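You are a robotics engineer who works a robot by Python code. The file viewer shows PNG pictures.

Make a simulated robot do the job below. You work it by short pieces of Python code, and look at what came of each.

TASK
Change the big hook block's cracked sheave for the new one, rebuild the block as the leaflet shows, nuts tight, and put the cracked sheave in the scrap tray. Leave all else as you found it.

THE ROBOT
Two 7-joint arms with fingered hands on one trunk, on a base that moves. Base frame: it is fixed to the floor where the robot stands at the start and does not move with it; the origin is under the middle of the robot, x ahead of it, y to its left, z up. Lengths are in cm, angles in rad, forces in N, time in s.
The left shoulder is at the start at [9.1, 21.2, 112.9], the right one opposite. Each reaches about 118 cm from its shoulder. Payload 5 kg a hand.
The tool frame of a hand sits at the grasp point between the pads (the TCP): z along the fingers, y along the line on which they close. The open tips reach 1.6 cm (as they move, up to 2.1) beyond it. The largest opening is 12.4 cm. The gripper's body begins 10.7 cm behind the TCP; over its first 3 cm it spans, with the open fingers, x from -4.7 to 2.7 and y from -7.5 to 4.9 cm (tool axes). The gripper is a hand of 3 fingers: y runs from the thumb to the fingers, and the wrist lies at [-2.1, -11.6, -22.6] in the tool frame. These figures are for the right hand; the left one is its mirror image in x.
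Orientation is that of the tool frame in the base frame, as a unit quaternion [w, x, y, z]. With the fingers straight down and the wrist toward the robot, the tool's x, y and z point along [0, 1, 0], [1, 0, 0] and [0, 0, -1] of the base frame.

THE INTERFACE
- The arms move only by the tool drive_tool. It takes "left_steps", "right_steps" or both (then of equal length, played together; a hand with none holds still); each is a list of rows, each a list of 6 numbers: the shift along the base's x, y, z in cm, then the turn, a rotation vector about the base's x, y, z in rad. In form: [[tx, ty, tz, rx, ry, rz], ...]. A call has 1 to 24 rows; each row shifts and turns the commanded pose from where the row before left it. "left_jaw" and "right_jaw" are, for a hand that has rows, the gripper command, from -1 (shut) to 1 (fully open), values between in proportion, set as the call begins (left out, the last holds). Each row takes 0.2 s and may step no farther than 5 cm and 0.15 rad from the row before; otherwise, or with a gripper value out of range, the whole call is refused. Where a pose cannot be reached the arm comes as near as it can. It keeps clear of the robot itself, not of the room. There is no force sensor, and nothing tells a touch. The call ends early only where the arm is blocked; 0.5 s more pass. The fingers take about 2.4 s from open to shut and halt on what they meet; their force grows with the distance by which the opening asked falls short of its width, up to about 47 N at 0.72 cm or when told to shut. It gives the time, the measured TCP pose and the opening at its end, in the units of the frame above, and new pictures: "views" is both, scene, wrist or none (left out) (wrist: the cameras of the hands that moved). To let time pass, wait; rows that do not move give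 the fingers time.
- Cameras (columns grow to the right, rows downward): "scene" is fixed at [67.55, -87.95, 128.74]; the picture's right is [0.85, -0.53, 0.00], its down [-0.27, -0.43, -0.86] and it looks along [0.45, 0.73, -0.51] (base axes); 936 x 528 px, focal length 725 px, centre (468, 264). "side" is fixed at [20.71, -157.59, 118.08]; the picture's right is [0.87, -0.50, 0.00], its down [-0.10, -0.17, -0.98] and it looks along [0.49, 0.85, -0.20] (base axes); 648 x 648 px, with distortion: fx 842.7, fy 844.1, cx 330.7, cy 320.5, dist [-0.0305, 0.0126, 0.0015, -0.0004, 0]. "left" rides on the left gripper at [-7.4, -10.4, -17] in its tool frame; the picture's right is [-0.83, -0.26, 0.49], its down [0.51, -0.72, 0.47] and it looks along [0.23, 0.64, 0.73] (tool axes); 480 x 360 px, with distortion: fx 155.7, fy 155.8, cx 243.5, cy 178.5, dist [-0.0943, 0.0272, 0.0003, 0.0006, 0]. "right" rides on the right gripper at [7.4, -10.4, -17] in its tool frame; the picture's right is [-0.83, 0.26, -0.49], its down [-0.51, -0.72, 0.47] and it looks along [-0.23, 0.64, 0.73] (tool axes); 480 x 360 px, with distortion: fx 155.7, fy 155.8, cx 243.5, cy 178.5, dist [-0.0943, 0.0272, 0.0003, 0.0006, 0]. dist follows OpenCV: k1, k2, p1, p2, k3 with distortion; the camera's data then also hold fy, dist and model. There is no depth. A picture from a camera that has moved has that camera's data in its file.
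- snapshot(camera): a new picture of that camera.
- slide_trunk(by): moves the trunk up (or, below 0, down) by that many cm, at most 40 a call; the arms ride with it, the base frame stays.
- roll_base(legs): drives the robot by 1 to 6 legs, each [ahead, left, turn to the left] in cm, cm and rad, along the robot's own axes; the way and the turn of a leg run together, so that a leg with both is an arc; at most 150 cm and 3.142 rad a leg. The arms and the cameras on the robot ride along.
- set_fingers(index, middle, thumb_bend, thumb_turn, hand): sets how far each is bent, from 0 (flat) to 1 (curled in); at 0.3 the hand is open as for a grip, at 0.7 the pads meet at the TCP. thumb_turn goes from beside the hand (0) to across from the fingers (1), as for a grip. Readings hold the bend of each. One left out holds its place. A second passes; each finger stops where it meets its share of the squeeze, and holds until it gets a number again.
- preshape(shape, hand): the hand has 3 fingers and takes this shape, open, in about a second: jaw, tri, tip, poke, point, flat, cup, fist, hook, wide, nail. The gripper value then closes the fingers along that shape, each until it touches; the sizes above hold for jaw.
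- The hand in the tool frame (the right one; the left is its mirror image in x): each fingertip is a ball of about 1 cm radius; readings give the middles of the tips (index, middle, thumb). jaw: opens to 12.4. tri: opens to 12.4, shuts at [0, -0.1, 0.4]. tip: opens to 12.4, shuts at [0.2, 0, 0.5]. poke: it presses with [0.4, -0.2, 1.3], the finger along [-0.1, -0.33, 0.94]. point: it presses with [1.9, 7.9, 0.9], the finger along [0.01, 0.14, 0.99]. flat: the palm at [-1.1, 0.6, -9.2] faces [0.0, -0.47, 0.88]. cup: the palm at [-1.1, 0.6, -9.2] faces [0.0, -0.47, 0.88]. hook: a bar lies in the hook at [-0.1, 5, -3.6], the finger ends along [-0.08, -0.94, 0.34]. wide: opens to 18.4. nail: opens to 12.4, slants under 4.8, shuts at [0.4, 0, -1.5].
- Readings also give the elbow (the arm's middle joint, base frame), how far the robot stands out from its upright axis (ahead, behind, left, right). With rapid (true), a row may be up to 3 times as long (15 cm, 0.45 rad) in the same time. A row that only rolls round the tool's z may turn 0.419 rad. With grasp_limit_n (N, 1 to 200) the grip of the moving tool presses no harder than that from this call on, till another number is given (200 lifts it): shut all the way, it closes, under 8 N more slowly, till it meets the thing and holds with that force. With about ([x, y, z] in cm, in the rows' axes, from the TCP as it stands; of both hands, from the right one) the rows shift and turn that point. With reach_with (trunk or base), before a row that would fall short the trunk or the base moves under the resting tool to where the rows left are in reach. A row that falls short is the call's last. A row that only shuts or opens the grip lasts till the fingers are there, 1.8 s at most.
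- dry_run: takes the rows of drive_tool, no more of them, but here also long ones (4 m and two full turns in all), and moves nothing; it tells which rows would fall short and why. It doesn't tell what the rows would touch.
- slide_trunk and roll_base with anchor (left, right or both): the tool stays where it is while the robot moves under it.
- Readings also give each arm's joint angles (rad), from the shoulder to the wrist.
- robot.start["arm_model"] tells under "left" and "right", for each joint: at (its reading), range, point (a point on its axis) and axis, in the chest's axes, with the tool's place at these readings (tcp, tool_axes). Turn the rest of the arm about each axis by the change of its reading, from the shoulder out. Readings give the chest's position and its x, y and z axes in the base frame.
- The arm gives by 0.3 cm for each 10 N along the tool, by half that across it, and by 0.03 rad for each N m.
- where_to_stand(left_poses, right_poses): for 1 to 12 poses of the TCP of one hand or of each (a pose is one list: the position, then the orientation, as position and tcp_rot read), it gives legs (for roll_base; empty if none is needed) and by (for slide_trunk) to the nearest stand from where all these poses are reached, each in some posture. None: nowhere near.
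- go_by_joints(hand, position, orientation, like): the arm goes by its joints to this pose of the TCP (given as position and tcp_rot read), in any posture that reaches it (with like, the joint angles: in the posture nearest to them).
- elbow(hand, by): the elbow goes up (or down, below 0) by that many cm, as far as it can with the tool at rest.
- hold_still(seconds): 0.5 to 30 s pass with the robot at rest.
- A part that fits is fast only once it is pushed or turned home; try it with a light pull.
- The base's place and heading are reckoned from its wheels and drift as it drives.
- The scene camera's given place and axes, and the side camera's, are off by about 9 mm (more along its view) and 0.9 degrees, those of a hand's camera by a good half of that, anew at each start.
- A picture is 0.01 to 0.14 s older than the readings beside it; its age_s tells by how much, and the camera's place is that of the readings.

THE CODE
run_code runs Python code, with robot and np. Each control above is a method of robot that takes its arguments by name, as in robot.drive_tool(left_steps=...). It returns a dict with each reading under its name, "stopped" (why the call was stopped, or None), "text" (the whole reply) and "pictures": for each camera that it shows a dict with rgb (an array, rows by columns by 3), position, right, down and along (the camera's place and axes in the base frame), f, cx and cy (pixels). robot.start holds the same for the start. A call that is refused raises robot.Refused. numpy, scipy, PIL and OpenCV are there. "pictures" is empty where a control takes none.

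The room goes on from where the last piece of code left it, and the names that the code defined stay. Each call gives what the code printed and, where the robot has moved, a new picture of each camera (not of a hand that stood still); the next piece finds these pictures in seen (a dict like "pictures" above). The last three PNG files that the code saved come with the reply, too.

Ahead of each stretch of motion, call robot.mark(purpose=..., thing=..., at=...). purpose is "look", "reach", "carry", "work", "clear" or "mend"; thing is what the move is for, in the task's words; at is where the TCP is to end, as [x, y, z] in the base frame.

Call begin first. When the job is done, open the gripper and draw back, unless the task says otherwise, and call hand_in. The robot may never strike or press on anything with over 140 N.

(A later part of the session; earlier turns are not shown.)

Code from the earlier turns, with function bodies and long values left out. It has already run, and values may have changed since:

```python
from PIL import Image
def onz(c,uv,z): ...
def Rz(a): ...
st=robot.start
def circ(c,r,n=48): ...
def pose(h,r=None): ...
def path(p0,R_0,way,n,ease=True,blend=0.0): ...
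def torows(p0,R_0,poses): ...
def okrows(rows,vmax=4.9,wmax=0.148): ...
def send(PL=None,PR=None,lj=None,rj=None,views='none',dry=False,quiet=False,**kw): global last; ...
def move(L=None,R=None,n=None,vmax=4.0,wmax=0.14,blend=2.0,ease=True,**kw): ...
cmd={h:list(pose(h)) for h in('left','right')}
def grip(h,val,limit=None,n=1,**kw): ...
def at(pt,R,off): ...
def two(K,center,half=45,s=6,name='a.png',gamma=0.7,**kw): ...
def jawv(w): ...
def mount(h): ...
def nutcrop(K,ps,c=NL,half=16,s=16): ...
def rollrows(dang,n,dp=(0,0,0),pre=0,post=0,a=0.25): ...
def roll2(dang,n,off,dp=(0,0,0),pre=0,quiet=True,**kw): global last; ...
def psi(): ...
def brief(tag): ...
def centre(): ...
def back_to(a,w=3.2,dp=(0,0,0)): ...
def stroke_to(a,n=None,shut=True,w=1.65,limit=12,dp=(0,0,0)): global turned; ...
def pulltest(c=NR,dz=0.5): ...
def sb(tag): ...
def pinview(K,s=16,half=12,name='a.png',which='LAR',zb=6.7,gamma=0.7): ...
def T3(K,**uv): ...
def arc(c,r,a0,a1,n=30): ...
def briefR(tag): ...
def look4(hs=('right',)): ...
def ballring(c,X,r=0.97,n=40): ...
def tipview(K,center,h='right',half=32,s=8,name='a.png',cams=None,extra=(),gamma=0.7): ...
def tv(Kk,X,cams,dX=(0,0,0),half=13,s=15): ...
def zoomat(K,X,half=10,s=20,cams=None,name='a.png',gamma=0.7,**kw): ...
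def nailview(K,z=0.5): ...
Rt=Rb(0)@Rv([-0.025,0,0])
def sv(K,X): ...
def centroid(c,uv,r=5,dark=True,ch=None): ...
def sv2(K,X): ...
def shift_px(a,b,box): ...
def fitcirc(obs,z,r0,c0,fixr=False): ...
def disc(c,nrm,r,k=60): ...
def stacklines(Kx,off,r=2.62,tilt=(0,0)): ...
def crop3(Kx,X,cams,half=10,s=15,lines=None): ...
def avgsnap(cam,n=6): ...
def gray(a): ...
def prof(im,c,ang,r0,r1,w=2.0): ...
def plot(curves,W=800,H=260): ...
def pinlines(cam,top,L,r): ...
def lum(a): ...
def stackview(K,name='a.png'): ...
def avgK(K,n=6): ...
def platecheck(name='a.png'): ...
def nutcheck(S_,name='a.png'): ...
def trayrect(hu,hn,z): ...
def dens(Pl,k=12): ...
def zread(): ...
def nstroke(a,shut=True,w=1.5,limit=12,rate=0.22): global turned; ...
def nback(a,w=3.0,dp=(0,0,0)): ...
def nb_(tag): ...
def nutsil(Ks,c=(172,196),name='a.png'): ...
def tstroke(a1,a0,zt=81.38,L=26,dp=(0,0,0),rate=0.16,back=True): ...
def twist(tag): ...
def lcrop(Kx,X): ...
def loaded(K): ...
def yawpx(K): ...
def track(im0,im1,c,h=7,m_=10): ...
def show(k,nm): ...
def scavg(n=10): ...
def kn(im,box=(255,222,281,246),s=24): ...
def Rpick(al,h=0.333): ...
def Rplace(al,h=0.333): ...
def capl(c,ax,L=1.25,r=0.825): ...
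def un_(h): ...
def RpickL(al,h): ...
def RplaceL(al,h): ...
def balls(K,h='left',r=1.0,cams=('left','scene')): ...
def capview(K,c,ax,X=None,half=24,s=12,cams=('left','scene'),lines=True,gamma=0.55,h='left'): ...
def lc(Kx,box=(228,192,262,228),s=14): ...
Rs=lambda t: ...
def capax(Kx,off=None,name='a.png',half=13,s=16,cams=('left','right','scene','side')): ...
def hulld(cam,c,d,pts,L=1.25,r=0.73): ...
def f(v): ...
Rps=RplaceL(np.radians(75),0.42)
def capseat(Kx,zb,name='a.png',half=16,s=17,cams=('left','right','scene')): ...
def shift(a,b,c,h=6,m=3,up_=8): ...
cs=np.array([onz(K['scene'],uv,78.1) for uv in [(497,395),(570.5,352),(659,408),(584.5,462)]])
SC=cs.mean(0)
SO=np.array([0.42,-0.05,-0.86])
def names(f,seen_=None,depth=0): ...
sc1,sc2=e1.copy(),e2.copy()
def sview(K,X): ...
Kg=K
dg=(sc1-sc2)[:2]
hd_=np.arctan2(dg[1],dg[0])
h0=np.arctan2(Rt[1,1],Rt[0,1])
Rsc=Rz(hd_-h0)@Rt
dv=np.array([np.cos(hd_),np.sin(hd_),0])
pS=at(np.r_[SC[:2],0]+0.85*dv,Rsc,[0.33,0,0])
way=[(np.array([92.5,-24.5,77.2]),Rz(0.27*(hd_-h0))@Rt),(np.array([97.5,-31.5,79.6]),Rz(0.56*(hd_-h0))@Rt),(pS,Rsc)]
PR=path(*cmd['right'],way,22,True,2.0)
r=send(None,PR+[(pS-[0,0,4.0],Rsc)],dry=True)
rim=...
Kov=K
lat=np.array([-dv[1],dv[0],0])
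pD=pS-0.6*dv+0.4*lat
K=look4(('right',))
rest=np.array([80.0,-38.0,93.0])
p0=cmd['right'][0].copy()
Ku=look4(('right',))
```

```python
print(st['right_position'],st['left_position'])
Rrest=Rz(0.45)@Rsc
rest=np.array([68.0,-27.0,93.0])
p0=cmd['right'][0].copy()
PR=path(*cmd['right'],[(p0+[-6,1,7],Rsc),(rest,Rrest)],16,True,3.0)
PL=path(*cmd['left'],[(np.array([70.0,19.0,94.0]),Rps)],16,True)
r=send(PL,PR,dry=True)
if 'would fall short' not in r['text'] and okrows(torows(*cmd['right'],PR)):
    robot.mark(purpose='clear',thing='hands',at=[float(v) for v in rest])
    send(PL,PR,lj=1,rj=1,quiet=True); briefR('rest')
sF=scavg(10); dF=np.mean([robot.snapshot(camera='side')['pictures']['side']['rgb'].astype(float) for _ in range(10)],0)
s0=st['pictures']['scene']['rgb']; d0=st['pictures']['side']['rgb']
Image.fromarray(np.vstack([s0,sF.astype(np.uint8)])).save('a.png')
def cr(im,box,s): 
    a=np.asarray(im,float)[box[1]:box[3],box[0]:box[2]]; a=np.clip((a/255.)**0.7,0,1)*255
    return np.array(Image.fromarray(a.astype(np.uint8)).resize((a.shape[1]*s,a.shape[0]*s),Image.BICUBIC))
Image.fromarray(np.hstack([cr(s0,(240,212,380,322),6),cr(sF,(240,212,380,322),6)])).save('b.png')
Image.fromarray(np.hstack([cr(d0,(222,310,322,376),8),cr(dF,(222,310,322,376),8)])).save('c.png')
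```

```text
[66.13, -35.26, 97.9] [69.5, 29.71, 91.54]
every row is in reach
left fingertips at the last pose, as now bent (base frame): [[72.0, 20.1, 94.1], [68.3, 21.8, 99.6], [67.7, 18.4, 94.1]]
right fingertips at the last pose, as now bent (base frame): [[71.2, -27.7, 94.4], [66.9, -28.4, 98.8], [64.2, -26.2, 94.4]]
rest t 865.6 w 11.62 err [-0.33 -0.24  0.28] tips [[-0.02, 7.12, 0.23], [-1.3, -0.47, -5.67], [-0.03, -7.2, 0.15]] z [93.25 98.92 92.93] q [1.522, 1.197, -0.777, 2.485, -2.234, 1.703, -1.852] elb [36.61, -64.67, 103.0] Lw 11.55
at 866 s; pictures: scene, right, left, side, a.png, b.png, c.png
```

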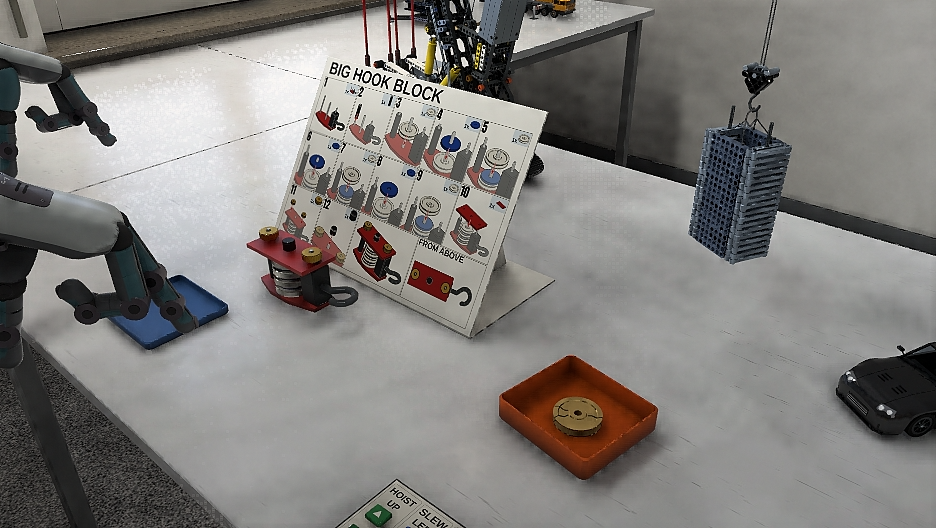

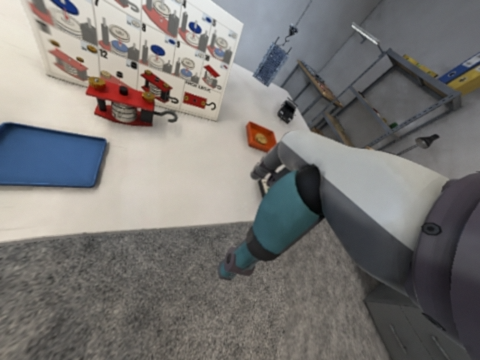

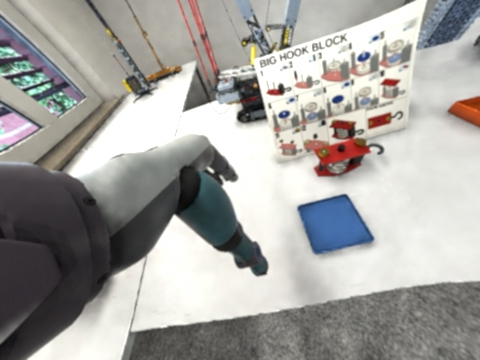

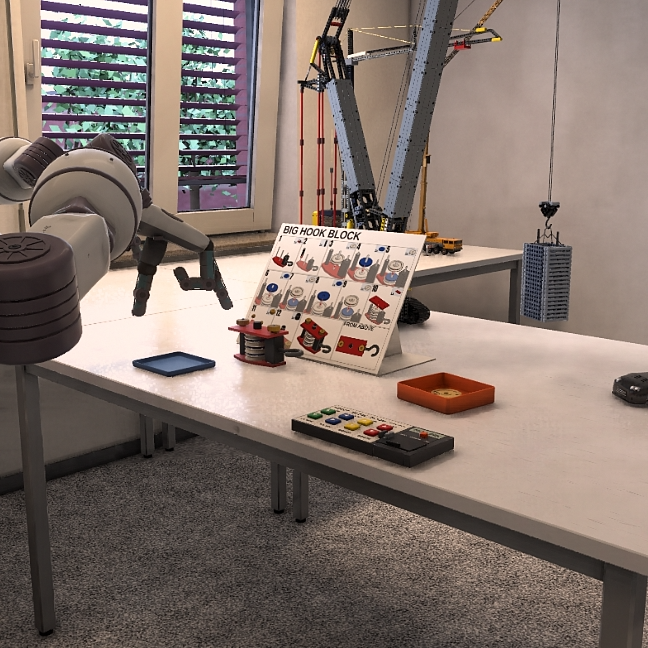

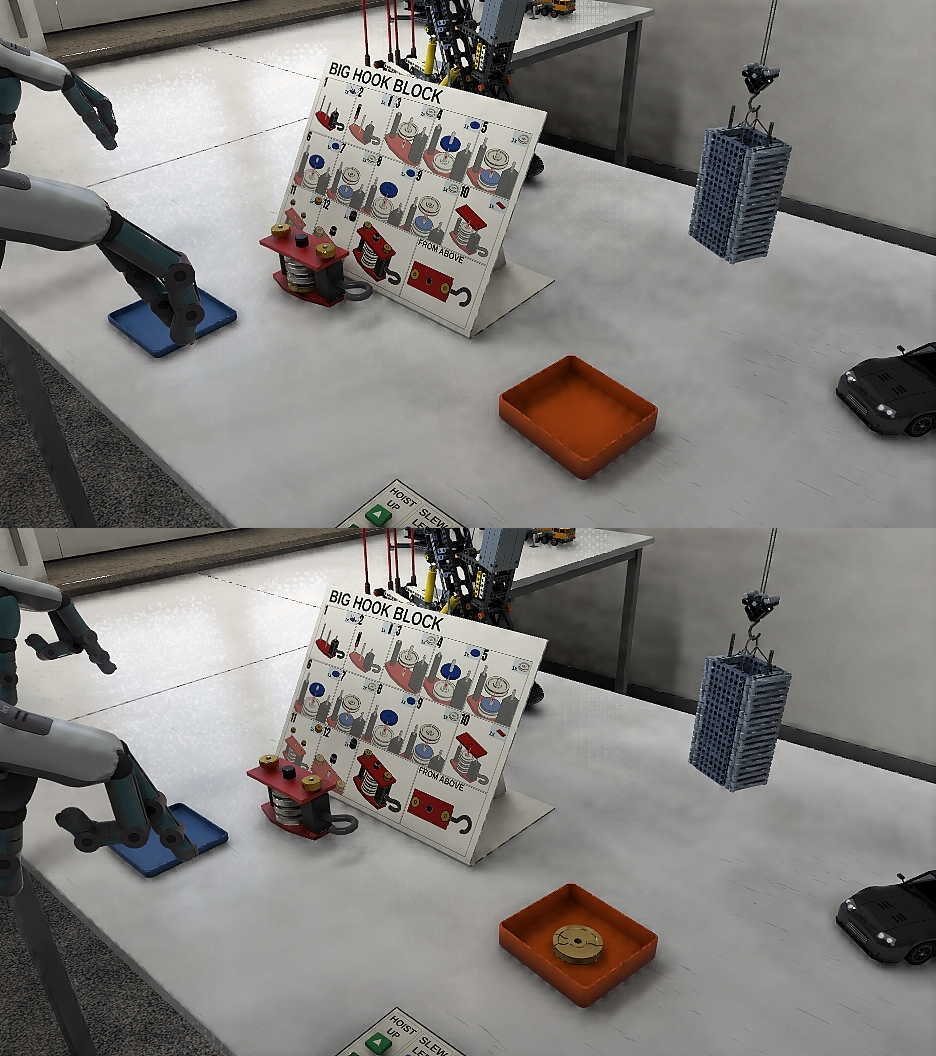

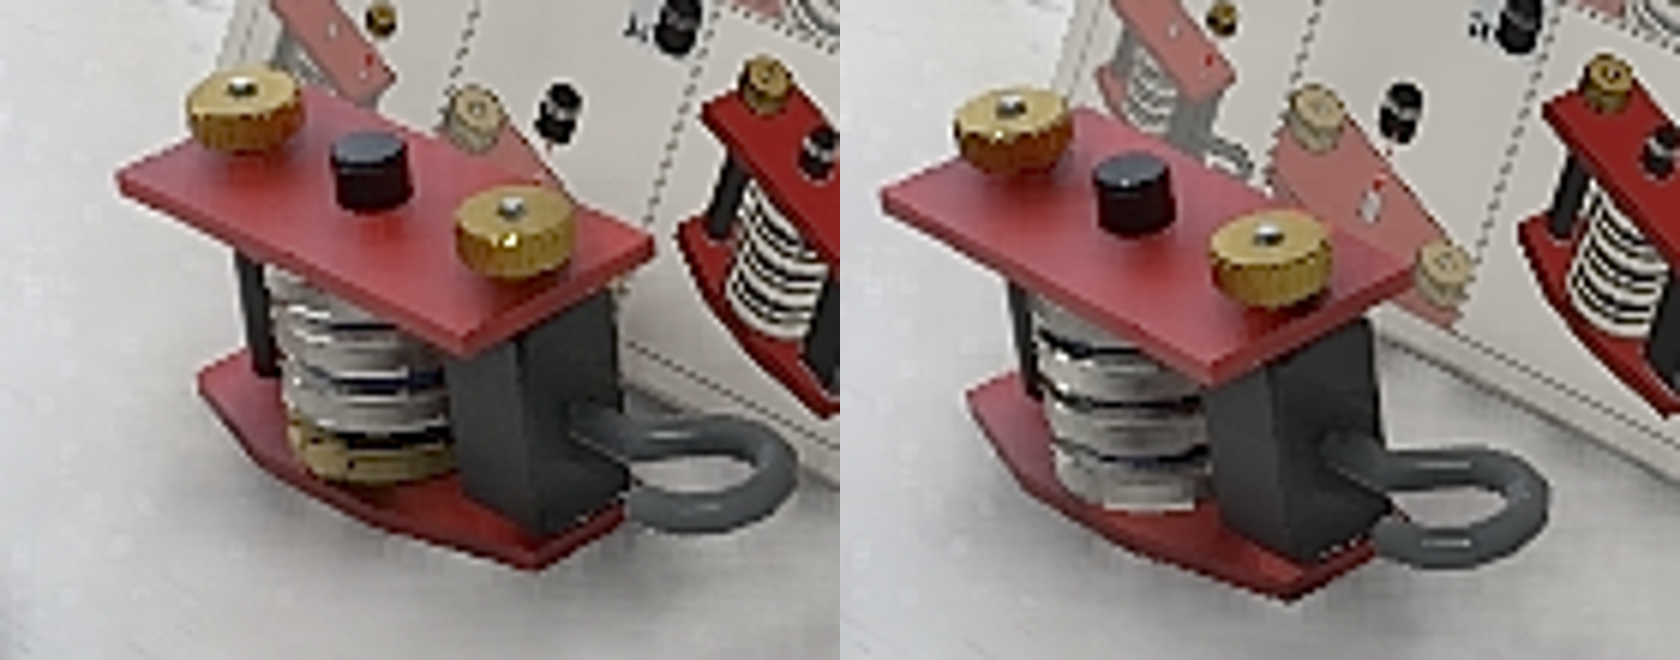

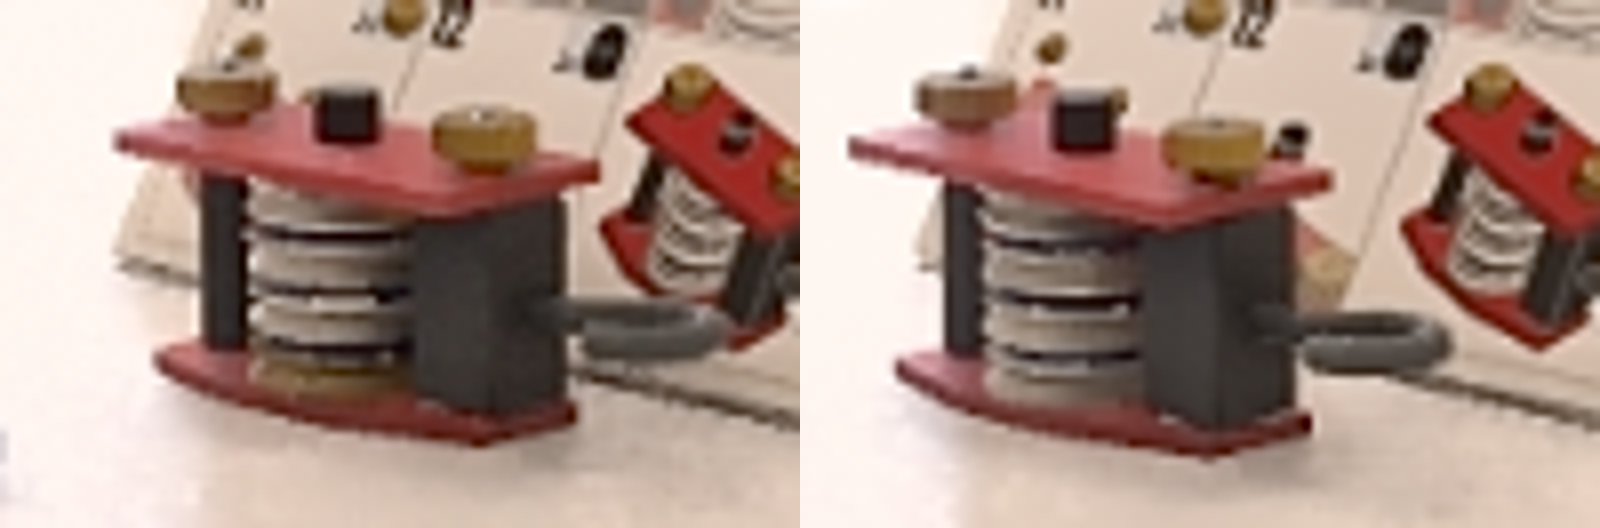

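Request:
hand_in()

```text
Handed in.
```

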